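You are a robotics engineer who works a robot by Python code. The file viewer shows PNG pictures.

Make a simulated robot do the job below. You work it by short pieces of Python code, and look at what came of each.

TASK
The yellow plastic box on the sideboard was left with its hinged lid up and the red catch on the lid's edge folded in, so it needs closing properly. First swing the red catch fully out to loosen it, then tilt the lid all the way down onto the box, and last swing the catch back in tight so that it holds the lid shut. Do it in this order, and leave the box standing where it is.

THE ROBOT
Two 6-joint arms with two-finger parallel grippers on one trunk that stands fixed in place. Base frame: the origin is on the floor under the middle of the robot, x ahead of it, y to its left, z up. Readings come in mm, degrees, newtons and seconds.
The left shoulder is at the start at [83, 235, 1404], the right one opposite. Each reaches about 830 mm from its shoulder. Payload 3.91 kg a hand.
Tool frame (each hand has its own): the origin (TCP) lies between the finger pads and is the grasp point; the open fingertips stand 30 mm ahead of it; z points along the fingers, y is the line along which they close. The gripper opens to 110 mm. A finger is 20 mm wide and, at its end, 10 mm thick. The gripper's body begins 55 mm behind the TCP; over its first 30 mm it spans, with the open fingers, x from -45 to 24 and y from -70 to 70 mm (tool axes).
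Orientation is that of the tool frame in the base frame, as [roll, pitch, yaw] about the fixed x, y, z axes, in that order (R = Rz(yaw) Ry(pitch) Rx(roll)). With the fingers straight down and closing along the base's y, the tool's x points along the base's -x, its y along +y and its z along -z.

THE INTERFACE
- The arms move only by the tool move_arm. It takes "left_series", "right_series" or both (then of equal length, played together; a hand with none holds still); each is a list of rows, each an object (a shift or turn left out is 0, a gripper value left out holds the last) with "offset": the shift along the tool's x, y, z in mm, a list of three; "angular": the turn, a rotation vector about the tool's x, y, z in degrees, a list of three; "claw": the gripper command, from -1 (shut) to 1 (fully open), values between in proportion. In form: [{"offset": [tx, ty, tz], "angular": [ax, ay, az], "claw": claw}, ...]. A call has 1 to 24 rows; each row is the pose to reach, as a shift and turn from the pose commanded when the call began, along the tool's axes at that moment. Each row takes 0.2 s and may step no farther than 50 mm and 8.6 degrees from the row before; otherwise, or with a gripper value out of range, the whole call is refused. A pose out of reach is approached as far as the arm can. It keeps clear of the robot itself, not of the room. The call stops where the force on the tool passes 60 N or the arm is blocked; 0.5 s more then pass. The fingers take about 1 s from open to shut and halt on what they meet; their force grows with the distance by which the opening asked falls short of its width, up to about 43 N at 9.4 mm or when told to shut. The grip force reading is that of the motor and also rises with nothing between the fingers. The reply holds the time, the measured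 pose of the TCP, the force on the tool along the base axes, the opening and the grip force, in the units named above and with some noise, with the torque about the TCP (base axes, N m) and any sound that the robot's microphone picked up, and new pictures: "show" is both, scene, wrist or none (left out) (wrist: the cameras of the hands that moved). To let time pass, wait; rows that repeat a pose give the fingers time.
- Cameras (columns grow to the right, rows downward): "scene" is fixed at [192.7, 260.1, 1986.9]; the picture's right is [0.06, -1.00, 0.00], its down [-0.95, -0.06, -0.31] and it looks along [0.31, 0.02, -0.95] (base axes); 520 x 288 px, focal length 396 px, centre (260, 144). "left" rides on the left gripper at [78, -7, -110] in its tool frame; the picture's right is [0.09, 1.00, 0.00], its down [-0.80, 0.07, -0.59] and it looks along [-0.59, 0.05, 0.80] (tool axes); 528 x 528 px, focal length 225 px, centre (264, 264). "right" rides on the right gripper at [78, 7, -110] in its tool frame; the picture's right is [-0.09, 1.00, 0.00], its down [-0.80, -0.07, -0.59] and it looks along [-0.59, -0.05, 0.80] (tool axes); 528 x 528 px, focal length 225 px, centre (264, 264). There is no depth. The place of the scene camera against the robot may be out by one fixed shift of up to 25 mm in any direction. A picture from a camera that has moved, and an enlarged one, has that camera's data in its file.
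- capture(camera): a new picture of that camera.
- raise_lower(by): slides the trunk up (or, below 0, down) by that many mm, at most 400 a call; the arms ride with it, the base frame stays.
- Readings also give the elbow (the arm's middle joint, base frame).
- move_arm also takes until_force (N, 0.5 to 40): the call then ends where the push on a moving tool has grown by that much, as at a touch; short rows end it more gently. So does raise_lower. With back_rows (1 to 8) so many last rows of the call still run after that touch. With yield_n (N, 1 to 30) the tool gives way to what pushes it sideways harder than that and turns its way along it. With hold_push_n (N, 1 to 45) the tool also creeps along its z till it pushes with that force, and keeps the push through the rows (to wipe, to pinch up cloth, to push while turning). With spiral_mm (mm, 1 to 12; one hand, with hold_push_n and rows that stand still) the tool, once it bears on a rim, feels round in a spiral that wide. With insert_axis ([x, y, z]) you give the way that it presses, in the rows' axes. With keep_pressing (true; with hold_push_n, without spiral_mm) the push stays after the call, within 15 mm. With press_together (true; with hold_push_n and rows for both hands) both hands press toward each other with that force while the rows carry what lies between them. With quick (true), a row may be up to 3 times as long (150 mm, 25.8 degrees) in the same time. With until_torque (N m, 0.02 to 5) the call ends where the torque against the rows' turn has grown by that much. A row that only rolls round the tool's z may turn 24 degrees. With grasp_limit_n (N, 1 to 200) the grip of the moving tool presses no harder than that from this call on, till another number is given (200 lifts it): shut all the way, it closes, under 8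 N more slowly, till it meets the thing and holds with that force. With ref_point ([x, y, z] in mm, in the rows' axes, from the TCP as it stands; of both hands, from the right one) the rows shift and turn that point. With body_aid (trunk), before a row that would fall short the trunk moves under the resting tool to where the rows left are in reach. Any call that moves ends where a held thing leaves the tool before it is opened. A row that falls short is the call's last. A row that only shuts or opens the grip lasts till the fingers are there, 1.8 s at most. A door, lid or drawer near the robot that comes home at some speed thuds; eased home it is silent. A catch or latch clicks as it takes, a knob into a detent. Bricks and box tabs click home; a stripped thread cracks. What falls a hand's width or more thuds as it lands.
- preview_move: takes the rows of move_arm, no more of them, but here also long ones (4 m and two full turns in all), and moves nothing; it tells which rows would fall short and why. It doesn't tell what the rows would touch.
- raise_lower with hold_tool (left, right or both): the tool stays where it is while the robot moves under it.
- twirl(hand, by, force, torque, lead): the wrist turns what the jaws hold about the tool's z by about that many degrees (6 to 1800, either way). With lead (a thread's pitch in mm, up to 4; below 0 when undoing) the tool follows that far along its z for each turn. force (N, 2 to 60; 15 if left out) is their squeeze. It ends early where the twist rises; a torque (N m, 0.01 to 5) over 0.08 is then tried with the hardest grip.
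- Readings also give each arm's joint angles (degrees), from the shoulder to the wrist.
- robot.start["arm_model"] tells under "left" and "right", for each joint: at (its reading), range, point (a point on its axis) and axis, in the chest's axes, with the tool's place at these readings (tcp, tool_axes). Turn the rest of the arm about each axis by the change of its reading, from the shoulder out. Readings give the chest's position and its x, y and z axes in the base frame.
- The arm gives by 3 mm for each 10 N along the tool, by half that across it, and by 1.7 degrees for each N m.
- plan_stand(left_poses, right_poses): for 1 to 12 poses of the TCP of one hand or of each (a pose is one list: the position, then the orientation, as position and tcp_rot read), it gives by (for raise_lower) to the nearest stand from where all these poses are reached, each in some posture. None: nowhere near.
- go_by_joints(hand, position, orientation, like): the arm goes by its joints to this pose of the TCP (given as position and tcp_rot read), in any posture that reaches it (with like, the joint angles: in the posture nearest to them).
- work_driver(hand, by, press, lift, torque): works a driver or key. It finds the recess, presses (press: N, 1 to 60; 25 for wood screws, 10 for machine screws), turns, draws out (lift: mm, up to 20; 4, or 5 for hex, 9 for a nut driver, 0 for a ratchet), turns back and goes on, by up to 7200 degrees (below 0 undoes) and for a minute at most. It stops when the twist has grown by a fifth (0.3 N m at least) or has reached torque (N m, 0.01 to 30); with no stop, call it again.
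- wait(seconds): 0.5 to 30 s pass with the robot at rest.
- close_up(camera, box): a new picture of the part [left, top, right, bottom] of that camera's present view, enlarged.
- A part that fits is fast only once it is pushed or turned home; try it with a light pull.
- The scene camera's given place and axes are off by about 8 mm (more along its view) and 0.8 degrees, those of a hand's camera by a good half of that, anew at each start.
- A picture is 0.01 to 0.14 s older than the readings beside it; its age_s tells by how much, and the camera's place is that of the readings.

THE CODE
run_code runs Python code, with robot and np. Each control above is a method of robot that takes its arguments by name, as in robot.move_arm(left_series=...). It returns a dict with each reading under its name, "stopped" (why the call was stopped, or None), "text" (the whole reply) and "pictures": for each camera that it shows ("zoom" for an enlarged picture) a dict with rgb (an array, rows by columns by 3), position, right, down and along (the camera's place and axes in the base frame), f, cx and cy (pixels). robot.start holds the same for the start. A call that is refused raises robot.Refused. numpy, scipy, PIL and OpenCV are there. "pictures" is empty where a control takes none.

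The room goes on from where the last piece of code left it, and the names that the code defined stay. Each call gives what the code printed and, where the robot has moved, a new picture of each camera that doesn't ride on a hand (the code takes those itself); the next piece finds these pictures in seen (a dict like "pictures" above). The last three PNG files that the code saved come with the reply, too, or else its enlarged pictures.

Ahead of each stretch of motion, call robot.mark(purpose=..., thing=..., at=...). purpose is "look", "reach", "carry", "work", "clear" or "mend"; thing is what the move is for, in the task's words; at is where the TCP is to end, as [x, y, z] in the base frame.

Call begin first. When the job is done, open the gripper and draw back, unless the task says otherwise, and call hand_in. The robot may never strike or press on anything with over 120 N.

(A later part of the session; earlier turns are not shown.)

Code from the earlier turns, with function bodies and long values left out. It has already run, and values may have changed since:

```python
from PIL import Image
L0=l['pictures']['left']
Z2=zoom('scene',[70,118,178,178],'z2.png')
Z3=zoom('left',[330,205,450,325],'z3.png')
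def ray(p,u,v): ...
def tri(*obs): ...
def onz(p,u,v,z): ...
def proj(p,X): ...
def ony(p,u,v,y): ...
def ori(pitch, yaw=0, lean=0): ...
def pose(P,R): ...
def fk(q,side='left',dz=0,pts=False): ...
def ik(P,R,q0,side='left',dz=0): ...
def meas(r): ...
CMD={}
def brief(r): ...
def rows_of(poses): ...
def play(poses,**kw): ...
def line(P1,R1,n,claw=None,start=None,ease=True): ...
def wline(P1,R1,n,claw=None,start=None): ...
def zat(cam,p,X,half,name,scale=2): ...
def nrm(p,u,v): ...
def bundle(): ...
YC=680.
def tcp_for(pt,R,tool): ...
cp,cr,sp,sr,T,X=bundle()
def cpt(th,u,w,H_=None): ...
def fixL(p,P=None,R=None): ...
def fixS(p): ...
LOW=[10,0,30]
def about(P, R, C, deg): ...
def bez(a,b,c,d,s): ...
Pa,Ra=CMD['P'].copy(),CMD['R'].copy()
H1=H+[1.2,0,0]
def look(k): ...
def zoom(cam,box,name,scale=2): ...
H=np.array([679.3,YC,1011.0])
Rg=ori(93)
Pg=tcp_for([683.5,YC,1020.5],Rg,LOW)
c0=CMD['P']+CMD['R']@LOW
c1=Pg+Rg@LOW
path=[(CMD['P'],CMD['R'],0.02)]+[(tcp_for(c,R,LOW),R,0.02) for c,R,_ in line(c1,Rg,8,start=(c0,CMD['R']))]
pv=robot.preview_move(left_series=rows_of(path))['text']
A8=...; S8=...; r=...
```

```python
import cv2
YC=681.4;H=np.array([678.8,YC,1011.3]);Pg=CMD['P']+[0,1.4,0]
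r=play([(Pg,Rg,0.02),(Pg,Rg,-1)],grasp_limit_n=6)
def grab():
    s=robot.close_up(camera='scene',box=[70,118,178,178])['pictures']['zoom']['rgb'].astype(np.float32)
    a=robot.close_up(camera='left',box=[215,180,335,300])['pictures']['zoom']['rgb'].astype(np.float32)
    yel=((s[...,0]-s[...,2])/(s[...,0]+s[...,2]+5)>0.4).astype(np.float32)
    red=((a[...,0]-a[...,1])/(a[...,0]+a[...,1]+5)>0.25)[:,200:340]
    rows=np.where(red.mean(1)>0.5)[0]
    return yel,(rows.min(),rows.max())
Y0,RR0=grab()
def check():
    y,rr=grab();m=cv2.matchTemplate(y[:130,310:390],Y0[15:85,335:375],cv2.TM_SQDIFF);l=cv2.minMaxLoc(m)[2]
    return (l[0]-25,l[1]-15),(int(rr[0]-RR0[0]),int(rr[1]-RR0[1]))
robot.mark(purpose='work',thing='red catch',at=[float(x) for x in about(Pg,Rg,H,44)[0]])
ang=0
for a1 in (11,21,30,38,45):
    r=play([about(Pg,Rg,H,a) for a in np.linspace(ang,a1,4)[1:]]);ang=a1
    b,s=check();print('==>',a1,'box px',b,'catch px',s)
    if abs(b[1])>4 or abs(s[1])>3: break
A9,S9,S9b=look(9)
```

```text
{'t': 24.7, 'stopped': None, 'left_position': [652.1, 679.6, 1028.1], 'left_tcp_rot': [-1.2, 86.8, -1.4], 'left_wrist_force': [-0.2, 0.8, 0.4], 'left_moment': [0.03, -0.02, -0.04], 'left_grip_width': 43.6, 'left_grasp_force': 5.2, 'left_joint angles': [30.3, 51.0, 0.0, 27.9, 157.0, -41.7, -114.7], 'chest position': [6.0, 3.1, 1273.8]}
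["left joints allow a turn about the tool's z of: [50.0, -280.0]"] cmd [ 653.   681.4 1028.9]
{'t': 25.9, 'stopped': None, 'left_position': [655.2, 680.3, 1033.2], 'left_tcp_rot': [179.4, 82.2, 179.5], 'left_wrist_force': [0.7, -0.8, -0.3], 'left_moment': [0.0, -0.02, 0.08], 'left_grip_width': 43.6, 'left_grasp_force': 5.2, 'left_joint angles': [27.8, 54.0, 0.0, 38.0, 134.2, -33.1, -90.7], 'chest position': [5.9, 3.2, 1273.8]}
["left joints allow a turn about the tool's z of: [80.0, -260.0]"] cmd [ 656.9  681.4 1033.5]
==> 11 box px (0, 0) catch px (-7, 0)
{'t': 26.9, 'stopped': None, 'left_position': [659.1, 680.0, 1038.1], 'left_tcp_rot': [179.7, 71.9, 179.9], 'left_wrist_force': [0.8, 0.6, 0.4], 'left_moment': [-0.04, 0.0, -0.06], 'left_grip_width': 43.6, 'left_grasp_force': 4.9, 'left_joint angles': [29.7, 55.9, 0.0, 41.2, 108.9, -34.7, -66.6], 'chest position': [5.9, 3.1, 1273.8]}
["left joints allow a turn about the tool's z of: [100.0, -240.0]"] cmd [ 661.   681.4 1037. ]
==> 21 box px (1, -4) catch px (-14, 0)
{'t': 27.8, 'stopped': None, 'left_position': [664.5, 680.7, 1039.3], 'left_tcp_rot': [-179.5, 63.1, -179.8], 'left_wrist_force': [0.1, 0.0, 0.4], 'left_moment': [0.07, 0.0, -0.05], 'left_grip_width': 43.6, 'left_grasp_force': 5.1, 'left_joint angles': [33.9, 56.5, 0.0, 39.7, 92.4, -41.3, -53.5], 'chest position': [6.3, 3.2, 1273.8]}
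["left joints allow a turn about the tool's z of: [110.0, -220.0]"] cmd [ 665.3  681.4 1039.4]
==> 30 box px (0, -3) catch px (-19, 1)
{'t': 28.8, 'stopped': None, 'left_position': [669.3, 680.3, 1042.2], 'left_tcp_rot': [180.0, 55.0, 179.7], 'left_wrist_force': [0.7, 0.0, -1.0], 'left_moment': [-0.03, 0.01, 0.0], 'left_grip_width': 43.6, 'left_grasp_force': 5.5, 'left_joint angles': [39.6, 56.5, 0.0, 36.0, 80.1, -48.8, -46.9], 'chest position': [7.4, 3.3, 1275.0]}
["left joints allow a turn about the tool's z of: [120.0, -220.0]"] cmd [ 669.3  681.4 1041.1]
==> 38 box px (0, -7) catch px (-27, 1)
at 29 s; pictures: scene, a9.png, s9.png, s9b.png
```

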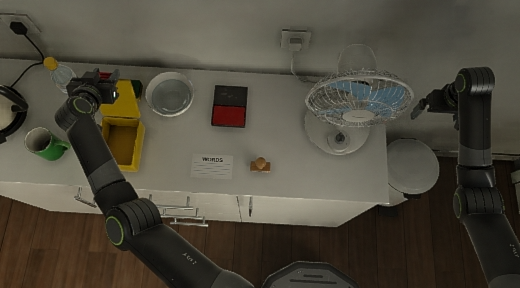

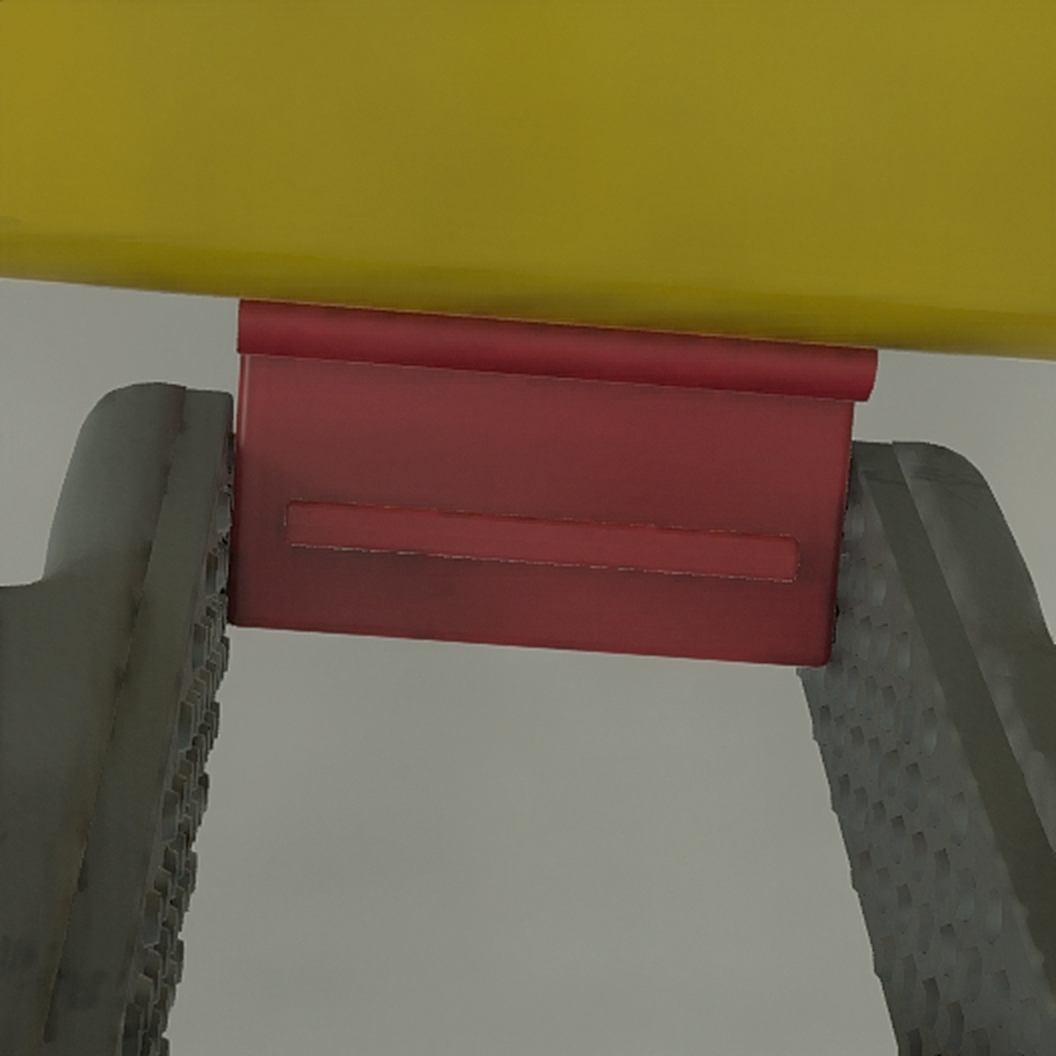

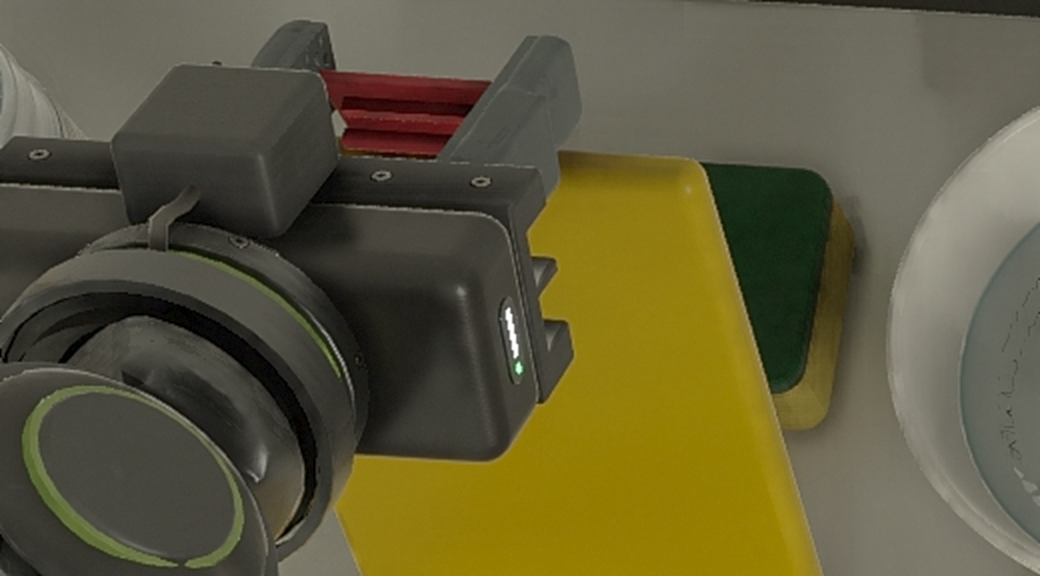

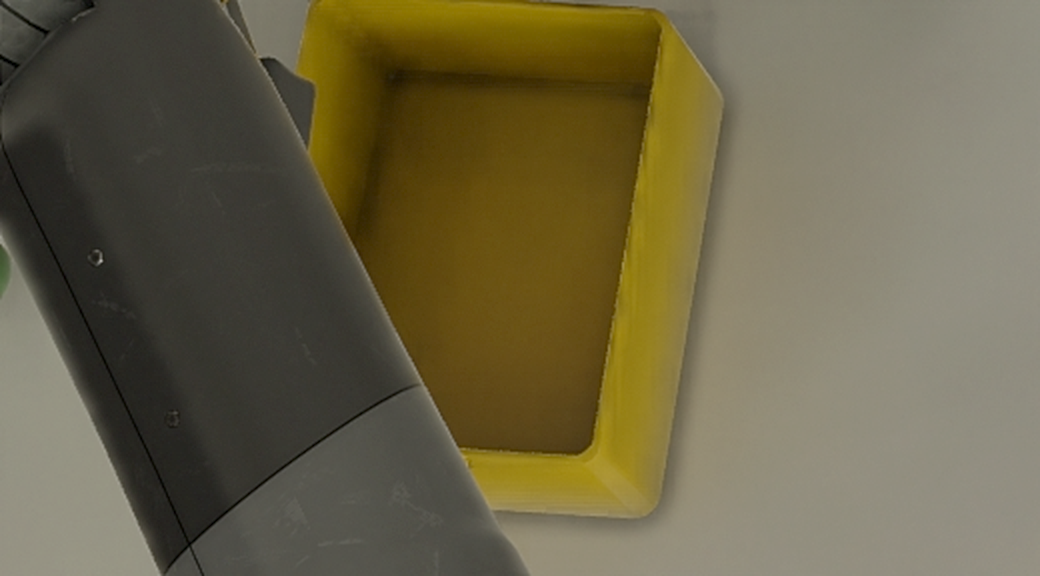

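```python
def tri2(*obs):
    A=np.zeros((2,2));b=np.zeros(2)
    for p,u,v in obs:
        o,d=ray(p,u,v);o=o[[0,2]];d=d[[0,2]]/np.linalg.norm(d[[0,2]]);M=np.eye(2)-np.outer(d,d);A+=M;b+=M@o
    return np.linalg.solve(A,b).round(1)
Image.open('s9.png').crop((300,40,520,180)).resize((1100,700),Image.BICUBIC).save('c.png')
tip=tri2((A9,530,645),(S9,410,82));bar=tri2((A9,555,348),(S9,410,148));print(tip,bar,np.degrees(np.arctan2(tip[1]-bar[1],-(tip[0]-bar[0]))))
tip=tri2((A8,550,646),(S8,405,143));print('before',tip)
print('lid edge now',tri2((A9,1000,355),(S9,640,157)),'before',tri2((A8,1000,409),(S8,640,172)))
```

```text
[ 686.3 1032.5] [ 680.  1012.4] 107.40270413135615
before [ 671.2 1032.3]
lid edge now [ 682.1 1010.1] before [ 676.6 1013.6]
at 29 s; pictures: c.png
```

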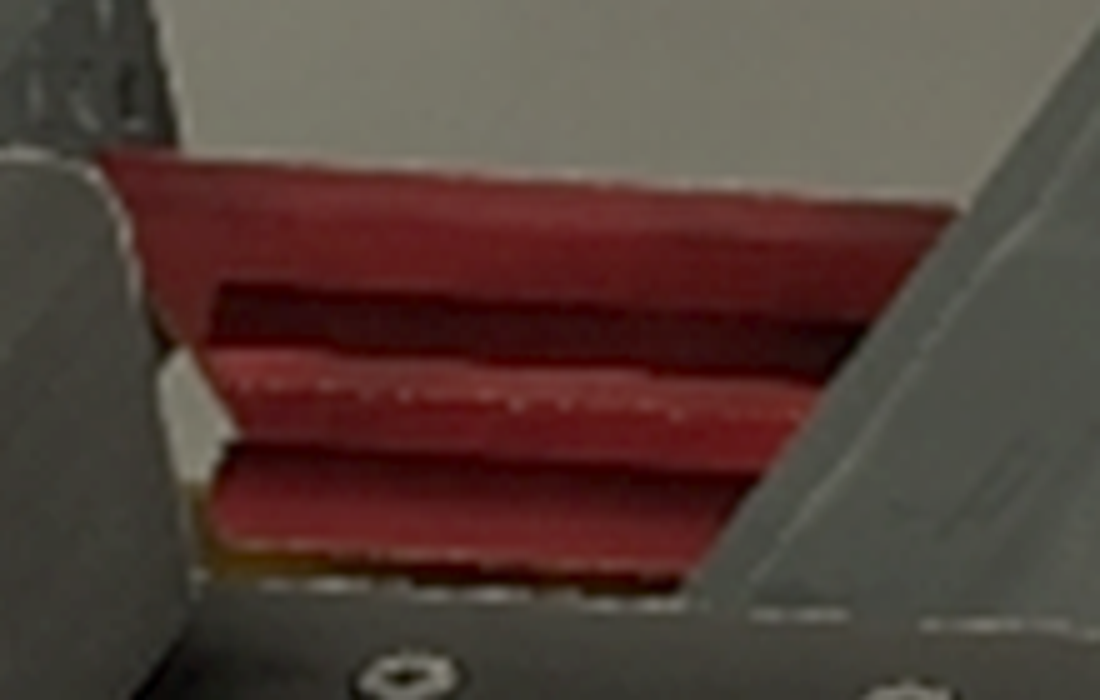

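```python
H=np.array([682.5,YC,1011.3]);Pg,Rg=CMD['P'].copy(),CMD['R'].copy()
robot.mark(purpose='work',thing='red catch',at=[float(x) for x in about(Pg,Rg,H,14)[0]])
Y0,RR0=grab()
r=play([(Pg,Rg,-1)]+[(*about(Pg,Rg,H,a),-1) for a in (2,4)],grasp_limit_n=22)
ang=4;b,s=check();print('==>',ang,b,s)
A10,S10,S10b=look(10)
```

```text
{'t': 29.9, 'stopped': None, 'left_position': [671.1, 679.8, 1043.2], 'left_tcp_rot': [179.9, 50.9, 179.6], 'left_wrist_force': [0.4, -0.5, -0.8], 'left_moment': [-0.02, -0.12, -0.01], 'left_grip_width': 43.2, 'left_grasp_force': 19.0, 'left_joint angles': [43.2, 56.1, 0.0, 32.9, 74.7, -52.6, -45.5], 'chest position': [7.5, 3.3, 1275.0]}
["left joints allow a turn about the tool's z of: [120.0, -220.0]"] cmd [ 671.4  681.4 1041.9]
==> 4 (1, 0) (-4, -1)
at 30 s; pictures: scene, a10.png, s10.png, s10b.png
```

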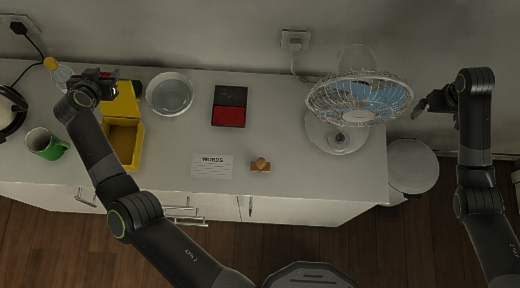

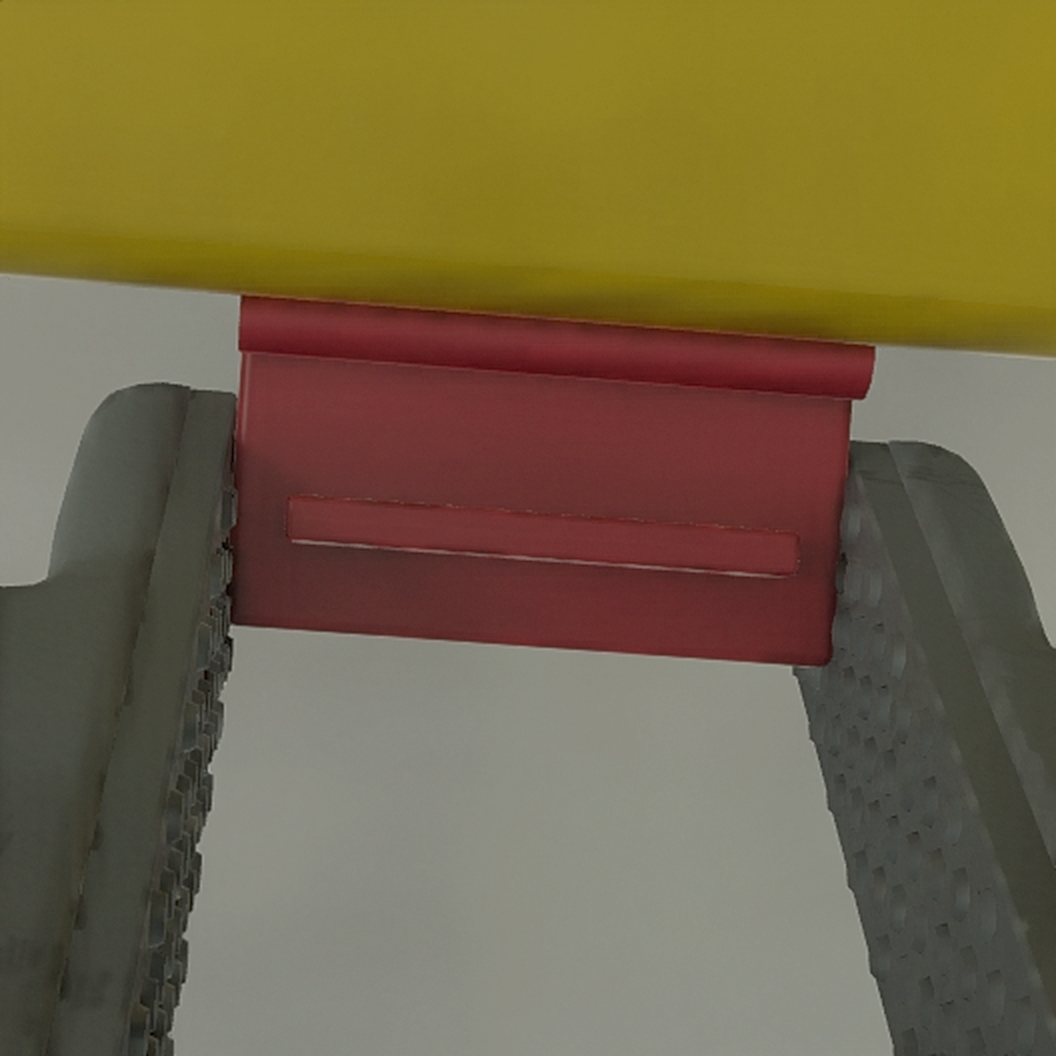

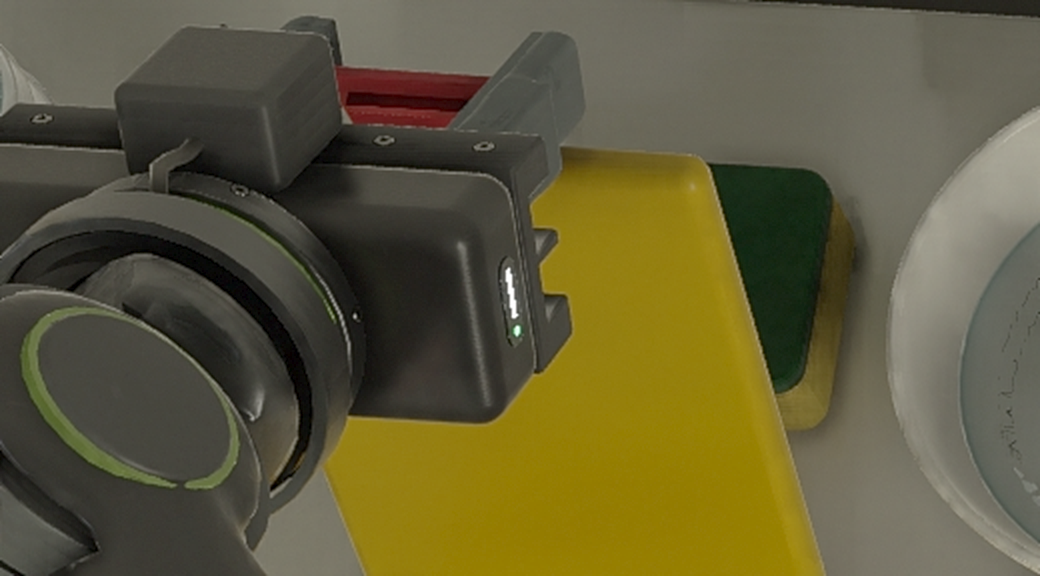

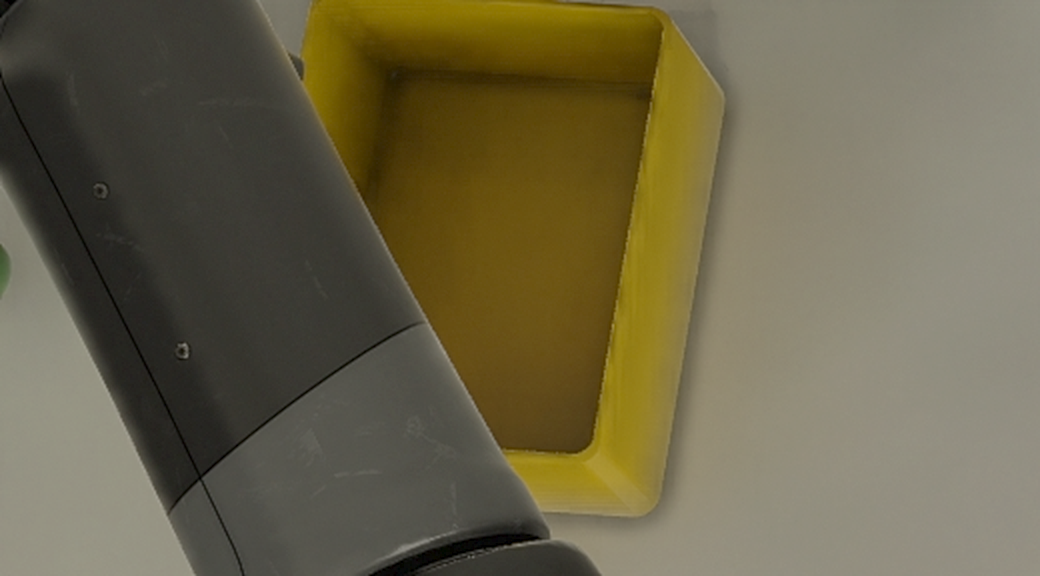

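```python
r=play([(CMD['P'],CMD['R'],-1)]*2+[(*about(Pg,Rg,H,a),-1) for a in (4.5,5.5,6.5,7.5,7.5,7.5)],grasp_limit_n=40)
ang=7.5;b,s=check();print('==>',ang,b,s)
A11,S11,S11b=look(11)
```

```text
{'t': 32.2, 'stopped': None, 'left_position': [673.6, 681.8, 1043.6], 'left_tcp_rot': [-179.8, 47.7, -179.8], 'left_wrist_force': [0.0, -0.3, -2.9], 'left_moment': [0.0, -0.2, -0.04], 'left_grip_width': 42.8, 'left_grasp_force': 41.7, 'left_joint angles': [47.2, 55.6, 0.0, 28.2, 70.7, -55.2, -45.8], 'chest position': [7.6, 3.4, 1275.0]}
["left joints allow a turn about the tool's z of: [120.0, -220.0]"] cmd [ 673.3  681.4 1042.5]
==> 7.5 (-4, 10) (-4, -1)
at 32 s; pictures: scene, a11.png, s11.png, s11b.png
```

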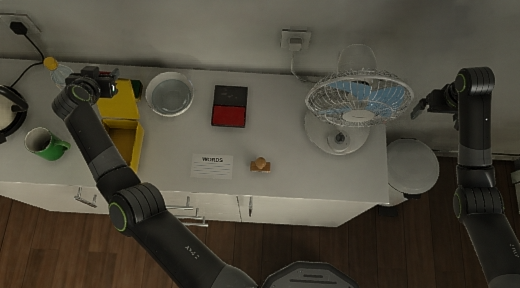

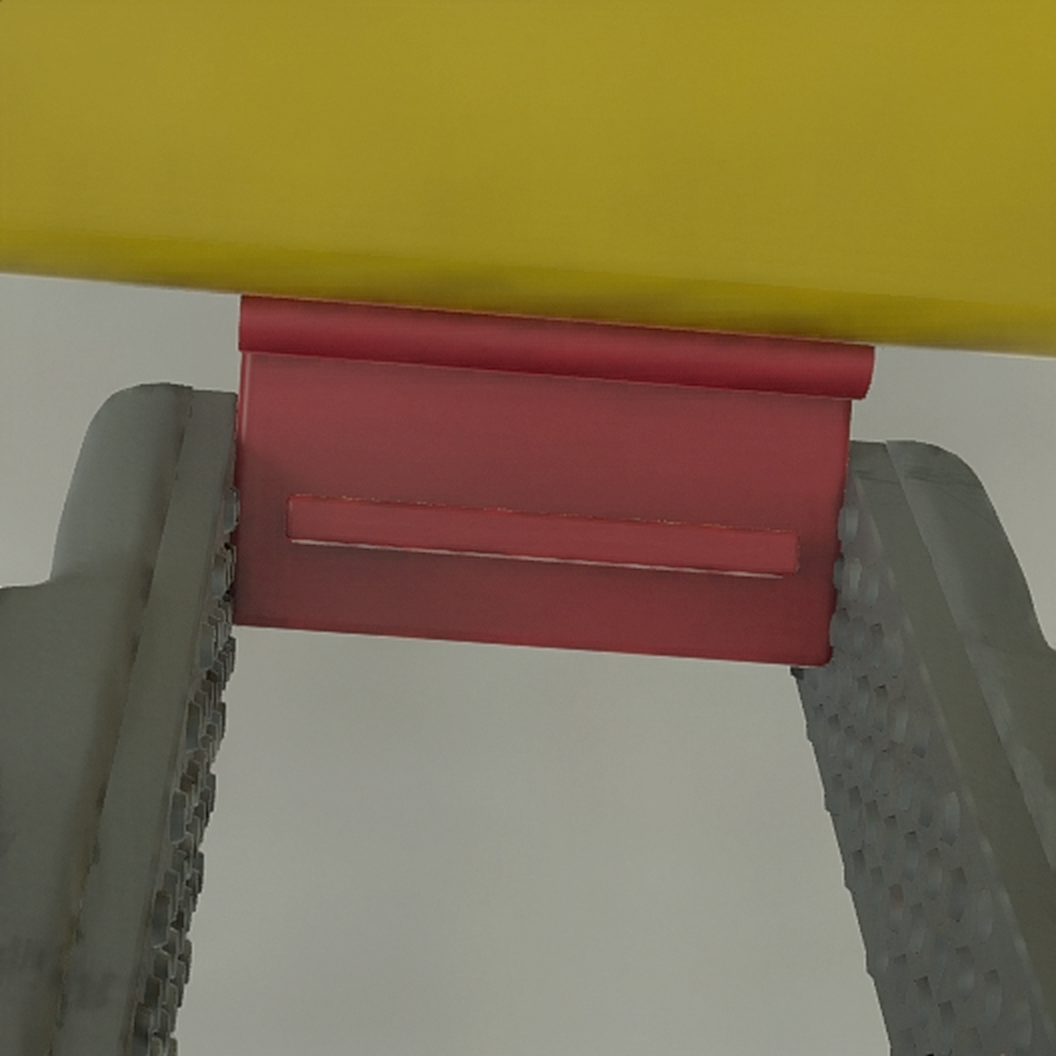

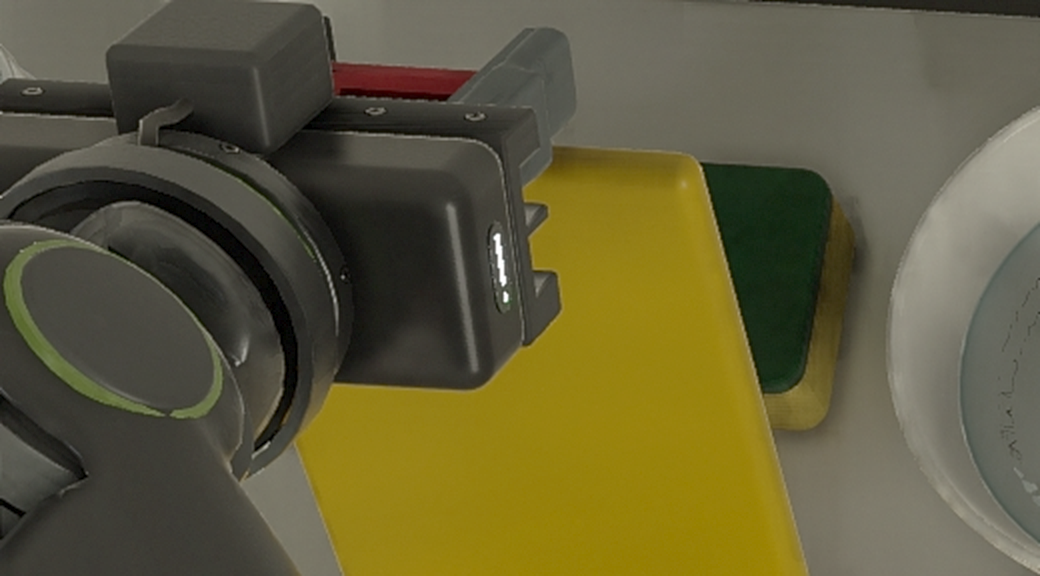

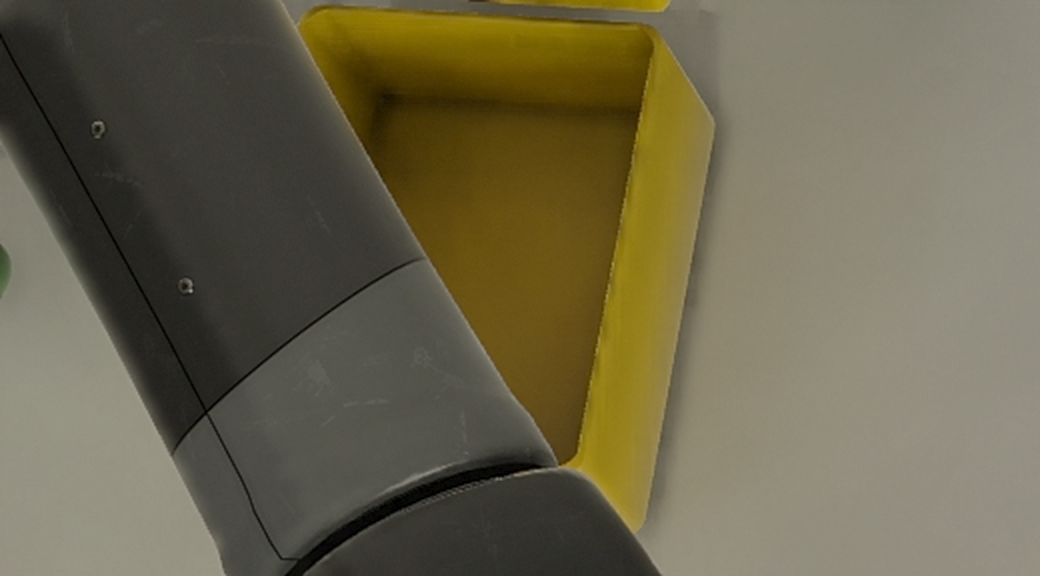

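```python
Pf,Rf=about(Pg,Rg,H,4);Pf=Pf+[-9,-1,-0.4];YC=680.4
L=np.array([614.5,YC,870.]);PIV=[3.1,0,23.4]
G0=Pf+Rf@PIV
def lidpose(a,pitch,L_=None,G_=None):
    g,_=about(G0 if G_ is None else G_,np.eye(3),L if L_ is None else L_,-a);R=ori(pitch);return tcp_for(g,R,PIV),R
robot.mark(purpose='work',thing='lid',at=[float(x) for x in lidpose(110,55)[0]])
r=play(line(Pf,Rf,3))
Y0,RR0=grab()
r=play([(Pf,Rf,-1)]*3+[(*lidpose(a,51),-1) for a in (1,3,6,9)],grasp_limit_n=3.5)
print(check())
A12,S12,S12b=look(12)
```

```text
{'t': 33.9, 'stopped': None, 'left_position': [662.8, 681.2, 1043.1], 'left_tcp_rot': [-179.9, 50.9, -179.9], 'left_wrist_force': [0.1, -0.7, 1.4], 'left_moment': [0.05, -0.03, 0.08], 'left_grip_width': 42.8, 'left_grasp_force': 41.5, 'left_joint angles': [40.5, 56.9, 0.0, 36.3, 75.2, -52.8, -43.2], 'chest position': [5.7, 1.2, 1274.9]}
["left joints allow a turn about the tool's z of: [120.0, -210.0]"] cmd [ 662.4  680.4 1041.5]
{'t': 36.3, 'stopped': None, 'left_position': [636.8, 678.6, 1049.0], 'left_tcp_rot': [-179.9, 50.8, -179.9], 'left_wrist_force': [-0.5, 0.0, -0.3], 'left_moment': [0.02, -0.03, 0.01], 'left_grip_width': 43.5, 'left_grasp_force': 5.9, 'left_joint angles': [32.3, 60.5, 0.0, 47.8, 77.5, -52.9, -36.0], 'chest position': [6.6, 3.1, 1275.4]}
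["left joints allow a turn about the tool's z of: [130.0, -210.0]"] cmd [ 637.5  680.4 1049.6]
((-1, 8), (-2, -1))
at 36 s; pictures: scene, a12.png, s12.png, s12b.png
```

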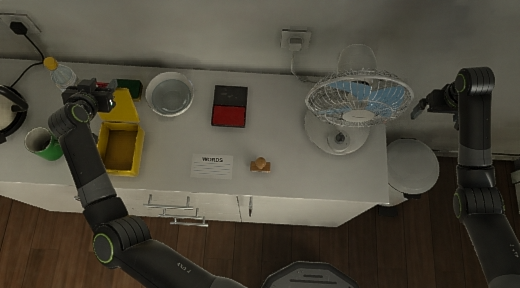

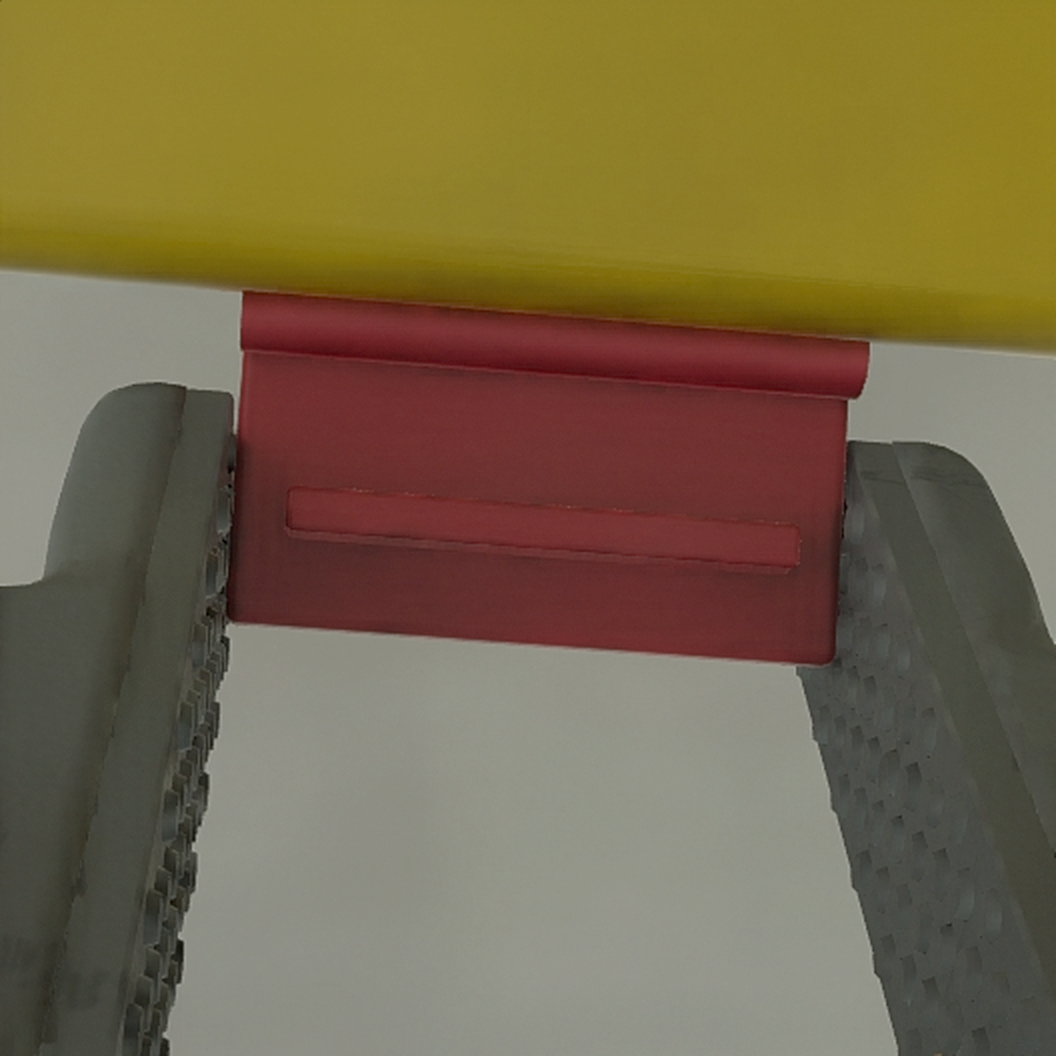

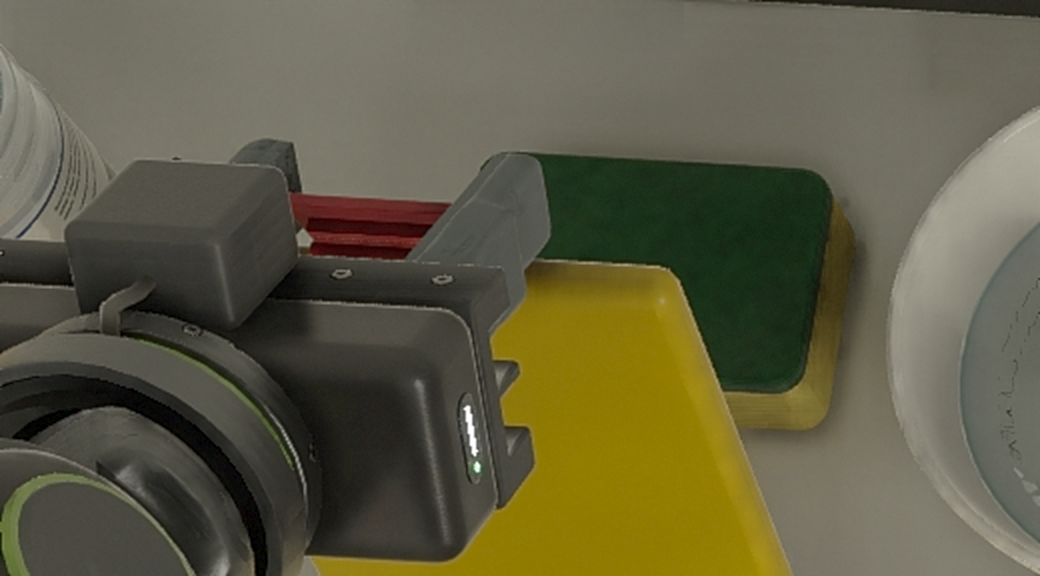

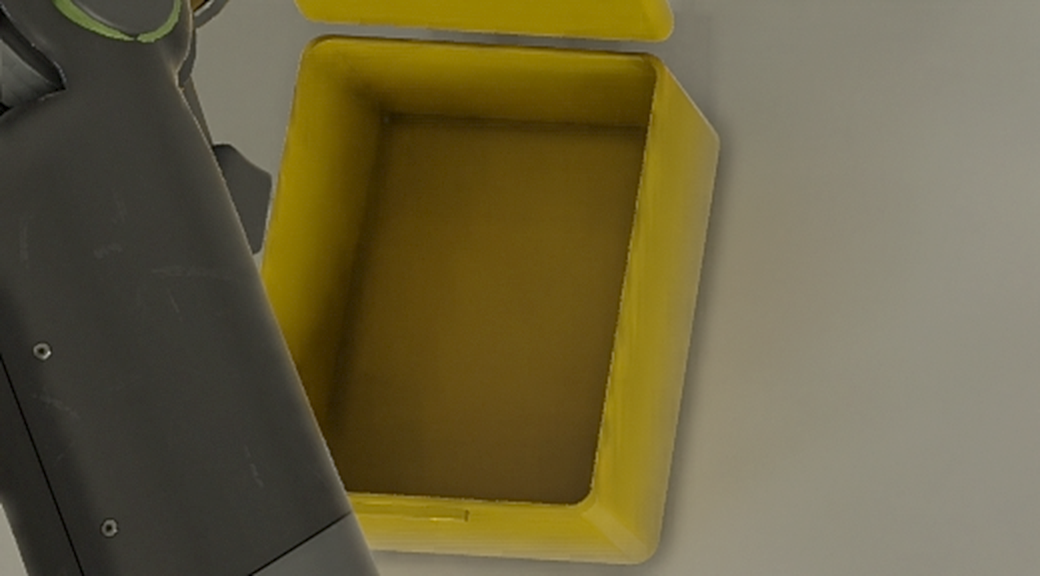

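```python
L=np.array([607.5,YC,870.]);G0=CMD['P']+CMD['R']@PIV
print(G0,np.linalg.norm(G0-L),np.degrees(np.arctan2(G0[2]-L[2],L[0]-G0[0])))
G0=G0-0.5*(G0-L)/np.linalg.norm(G0-L)
Y0,RR0=grab()
r=play([lidpose(a,51) for a in (2,6,10,13)],grasp_limit_n=3)
b,s=check();print(b,s)
if abs(b[1])<=4:
    r=play([lidpose(a,51+(a-13)*0.05) for a in (16,21,27,33,39,44,48)]);print(check())
A13=fixL(zoom('left',[215,180,335,300],'a13.png'));S13b=fixS(zoom('scene',[70,118,178,178],'s13b.png'))
L13=fixL(robot.capture(camera='left')['pictures']['left']);Image.fromarray(L13['rgb']).save('l13.png')
```

```text
[ 653.73273871  680.4        1032.50398543] 168.95268985216214 105.88116841752486
{'t': 37.5, 'stopped': None, 'left_position': [599.9, 679.6, 1057.8], 'left_tcp_rot': [-179.8, 50.8, -179.9], 'left_wrist_force': [0.3, 0.0, -0.4], 'left_moment': [0.01, 0.02, 0.05], 'left_grip_width': 43.5, 'left_grasp_force': 5.1, 'left_joint angles': [22.6, 65.6, 0.0, 58.2, 82.5, -50.9, -30.4], 'chest position': [6.1, 3.1, 1274.0]}
["left joints allow a turn about the tool's z of: [140.0, -200.0]"] cmd [ 599.7  680.4 1055.4]
(-7, 34) (-1, -1)
at 38 s; pictures: scene, a13.png, s13b.png, l13.png
```

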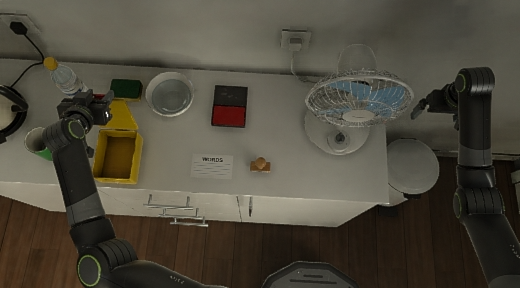

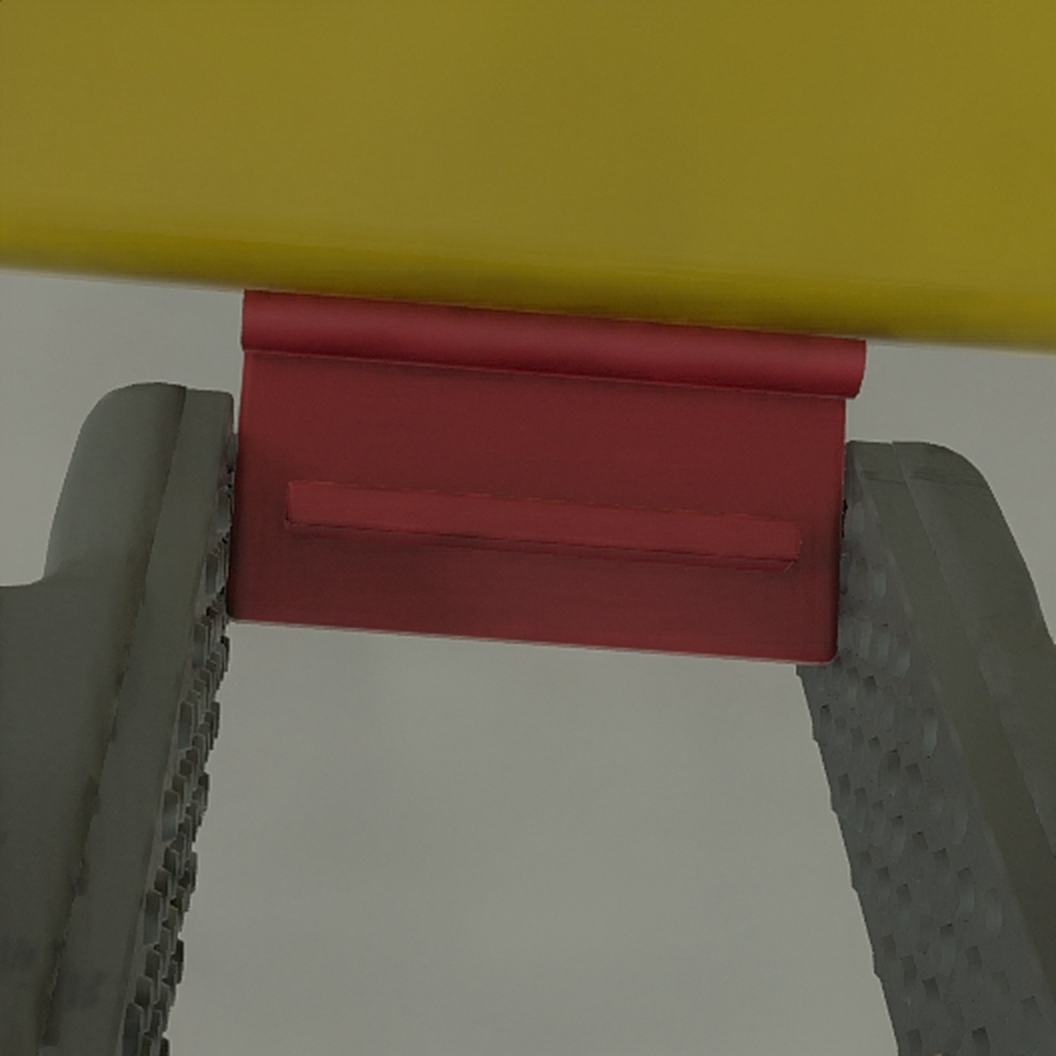

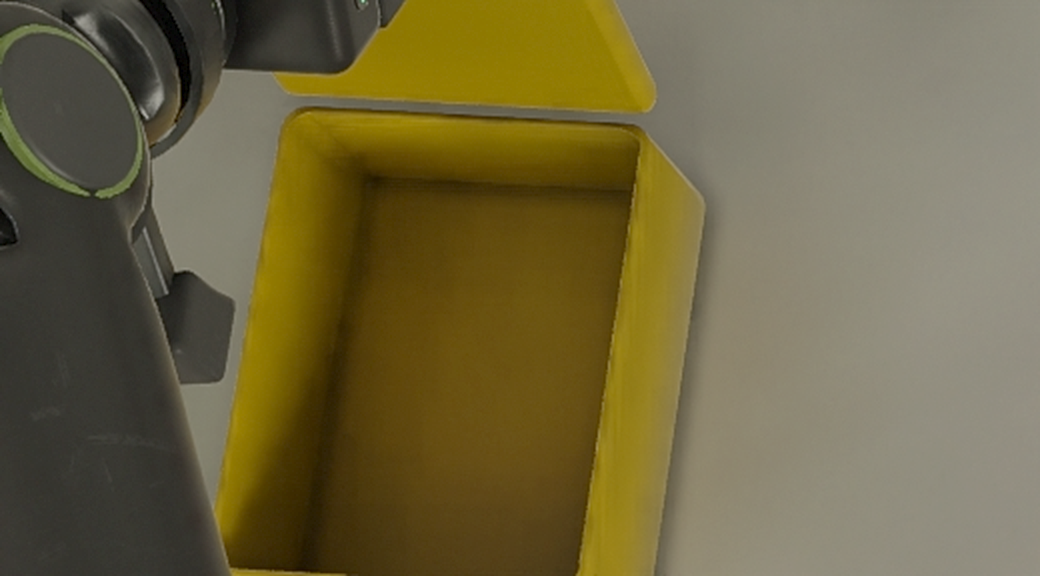

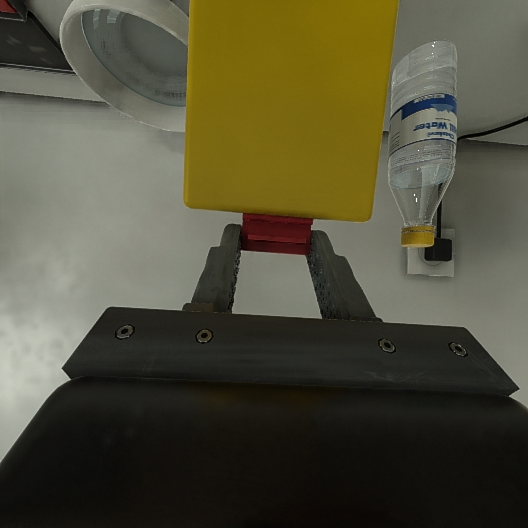

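```python
Z2f=fixS(Z2)
print(onz(S13b,707,205,810)-onz(Z2f,720,140,810),onz(S13b,642,128,871)-onz(Z2f,658,61,871),onz(S13b,280,570,871)-onz(Z2f,290,489,871))
print('sideboard edge',onz(fixL(L0,*T[0]),400,200.5,810),onz(fixL(Z3,*T[0]),1000,8,810))
L=np.array([584.5,YC,870.]);G=CMD['P']+CMD['R']@PIV
print(np.linalg.norm(G-L),np.degrees(np.arctan2(G[2]-L[2],L[0]-G[0])))
def lp(th,rad,pitch):
    R=ori(pitch);return tcp_for(cpt(th,rad,0,L),R,PIV),R
th=np.degrees(np.arctan2(G[2]-L[2],L[0]-G[0]))
robot.mark(purpose='work',thing='lid',at=[float(x) for x in lp(2.3,167,55)[0]])
r=play([lp(th,169.3,51),lp(th-0.3,167.7,51),lp(th-0.3,167.7,51),lp(th-0.3,167.7,51)])
```

```text
[-22.6   0.9   0. ] [-22.5   1.6   0. ] [-25.   -1.5   0. ]
sideboard edge [415.3 688.6 810. ] [419.3 794.6 810. ]
171.15724028981103 100.59407960823958
{'t': 38.4, 'stopped': None, 'left_position': [597.1, 678.9, 1053.2], 'left_tcp_rot': [-179.8, 50.9, -179.9], 'left_wrist_force': [0.7, 0.1, -1.0], 'left_moment': [-0.02, 0.02, -0.02], 'left_grip_width': 43.5, 'left_grasp_force': 5.8, 'left_joint angles': [21.7, 65.7, 0.0, 58.8, 82.9, -50.3, -30.3], 'chest position': [6.5, 3.0, 1274.0]}
["left joints allow a turn about the tool's z of: [140.0, -200.0]"] cmd [ 598.2  680.4 1052.1]
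at 38 s; pictures: scene
```

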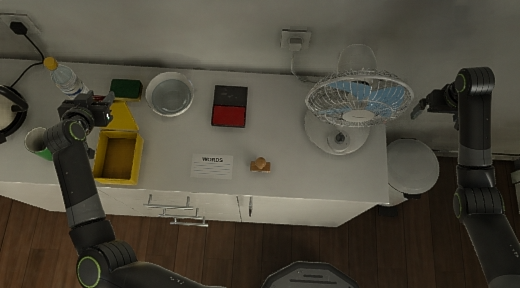

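```python
for i in range(5):
    P=CMD['P']+[-0.15,0,-1.0]
    r=play([(P,CMD['R'])]*2)
    if r['left_wrist_force'][2]>2.2: break
A14=fixL(zoom('left',[215,180,335,300],'a14.png'));S14b=fixS(zoom('scene',[70,126,178,186],'s14b.png'))
S14=fixS(zoom('scene',[72,96,158,144],'s14.png'))
```

```text
{'t': 39.0, 'stopped': None, 'left_position': [596.5, 680.0, 1052.2], 'left_tcp_rot': [-179.8, 50.9, -179.8], 'left_wrist_force': [0.6, 0.2, -1.7], 'left_moment': [0.02, -0.01, 0.0], 'left_grip_width': 43.5, 'left_grasp_force': 5.0, 'left_joint angles': [21.6, 65.6, 0.0, 58.7, 83.0, -50.2, -30.4], 'chest position': [6.4, 3.0, 1274.0]}
["left joints allow a turn about the tool's z of: [140.0, -200.0]"] cmd [ 598.1  680.4 1051.1]
{'t': 39.4, 'stopped': None, 'left_position': [596.5, 679.9, 1052.1], 'left_tcp_rot': [-179.8, 50.9, -179.9], 'left_wrist_force': [-0.4, 0.0, -0.9], 'left_moment': [0.0, 0.01, -0.01], 'left_grip_width': 43.5, 'left_grasp_force': 5.3, 'left_joint angles': [21.6, 65.6, 0.0, 58.7, 83.0, -50.2, -30.5], 'chest position': [6.4, 3.0, 1274.0]}
["left joints allow a turn about the tool's z of: [140.0, -200.0]"] cmd [ 597.9  680.4 1050.1]
{'t': 39.9, 'stopped': None, 'left_position': [596.3, 680.0, 1051.9], 'left_tcp_rot': [-179.8, 50.9, -179.9], 'left_wrist_force': [-0.2, 0.8, 1.0], 'left_moment': [-0.02, -0.03, 0.02], 'left_grip_width': 43.5, 'left_grasp_force': 5.2, 'left_joint angles': [21.6, 65.6, 0.0, 58.6, 83.1, -50.2, -30.6], 'chest position': [6.2, 2.7, 1274.1]}
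["left joints allow a turn about the tool's z of: [140.0, -200.0]"] cmd [ 597.8  680.4 1049.1]
{'t': 40.4, 'stopped': None, 'left_position': [596.1, 679.9, 1051.8], 'left_tcp_rot': [-179.9, 50.9, -179.9], 'left_wrist_force': [0.2, 0.2, 4.6], 'left_moment': [-0.04, -0.1, 0.0], 'left_grip_width': 43.6, 'left_grasp_force': 5.9, 'left_joint angles': [21.6, 65.5, 0.0, 58.4, 83.4, -49.9, -31.0], 'chest position': [4.9, 2.7, 1274.4]}
["left joints allow a turn about the tool's z of: [140.0, -200.0]"] cmd [ 597.6  680.4 1048.1]
at 40 s; pictures: scene, a14.png, s14b.png, s14.png
```

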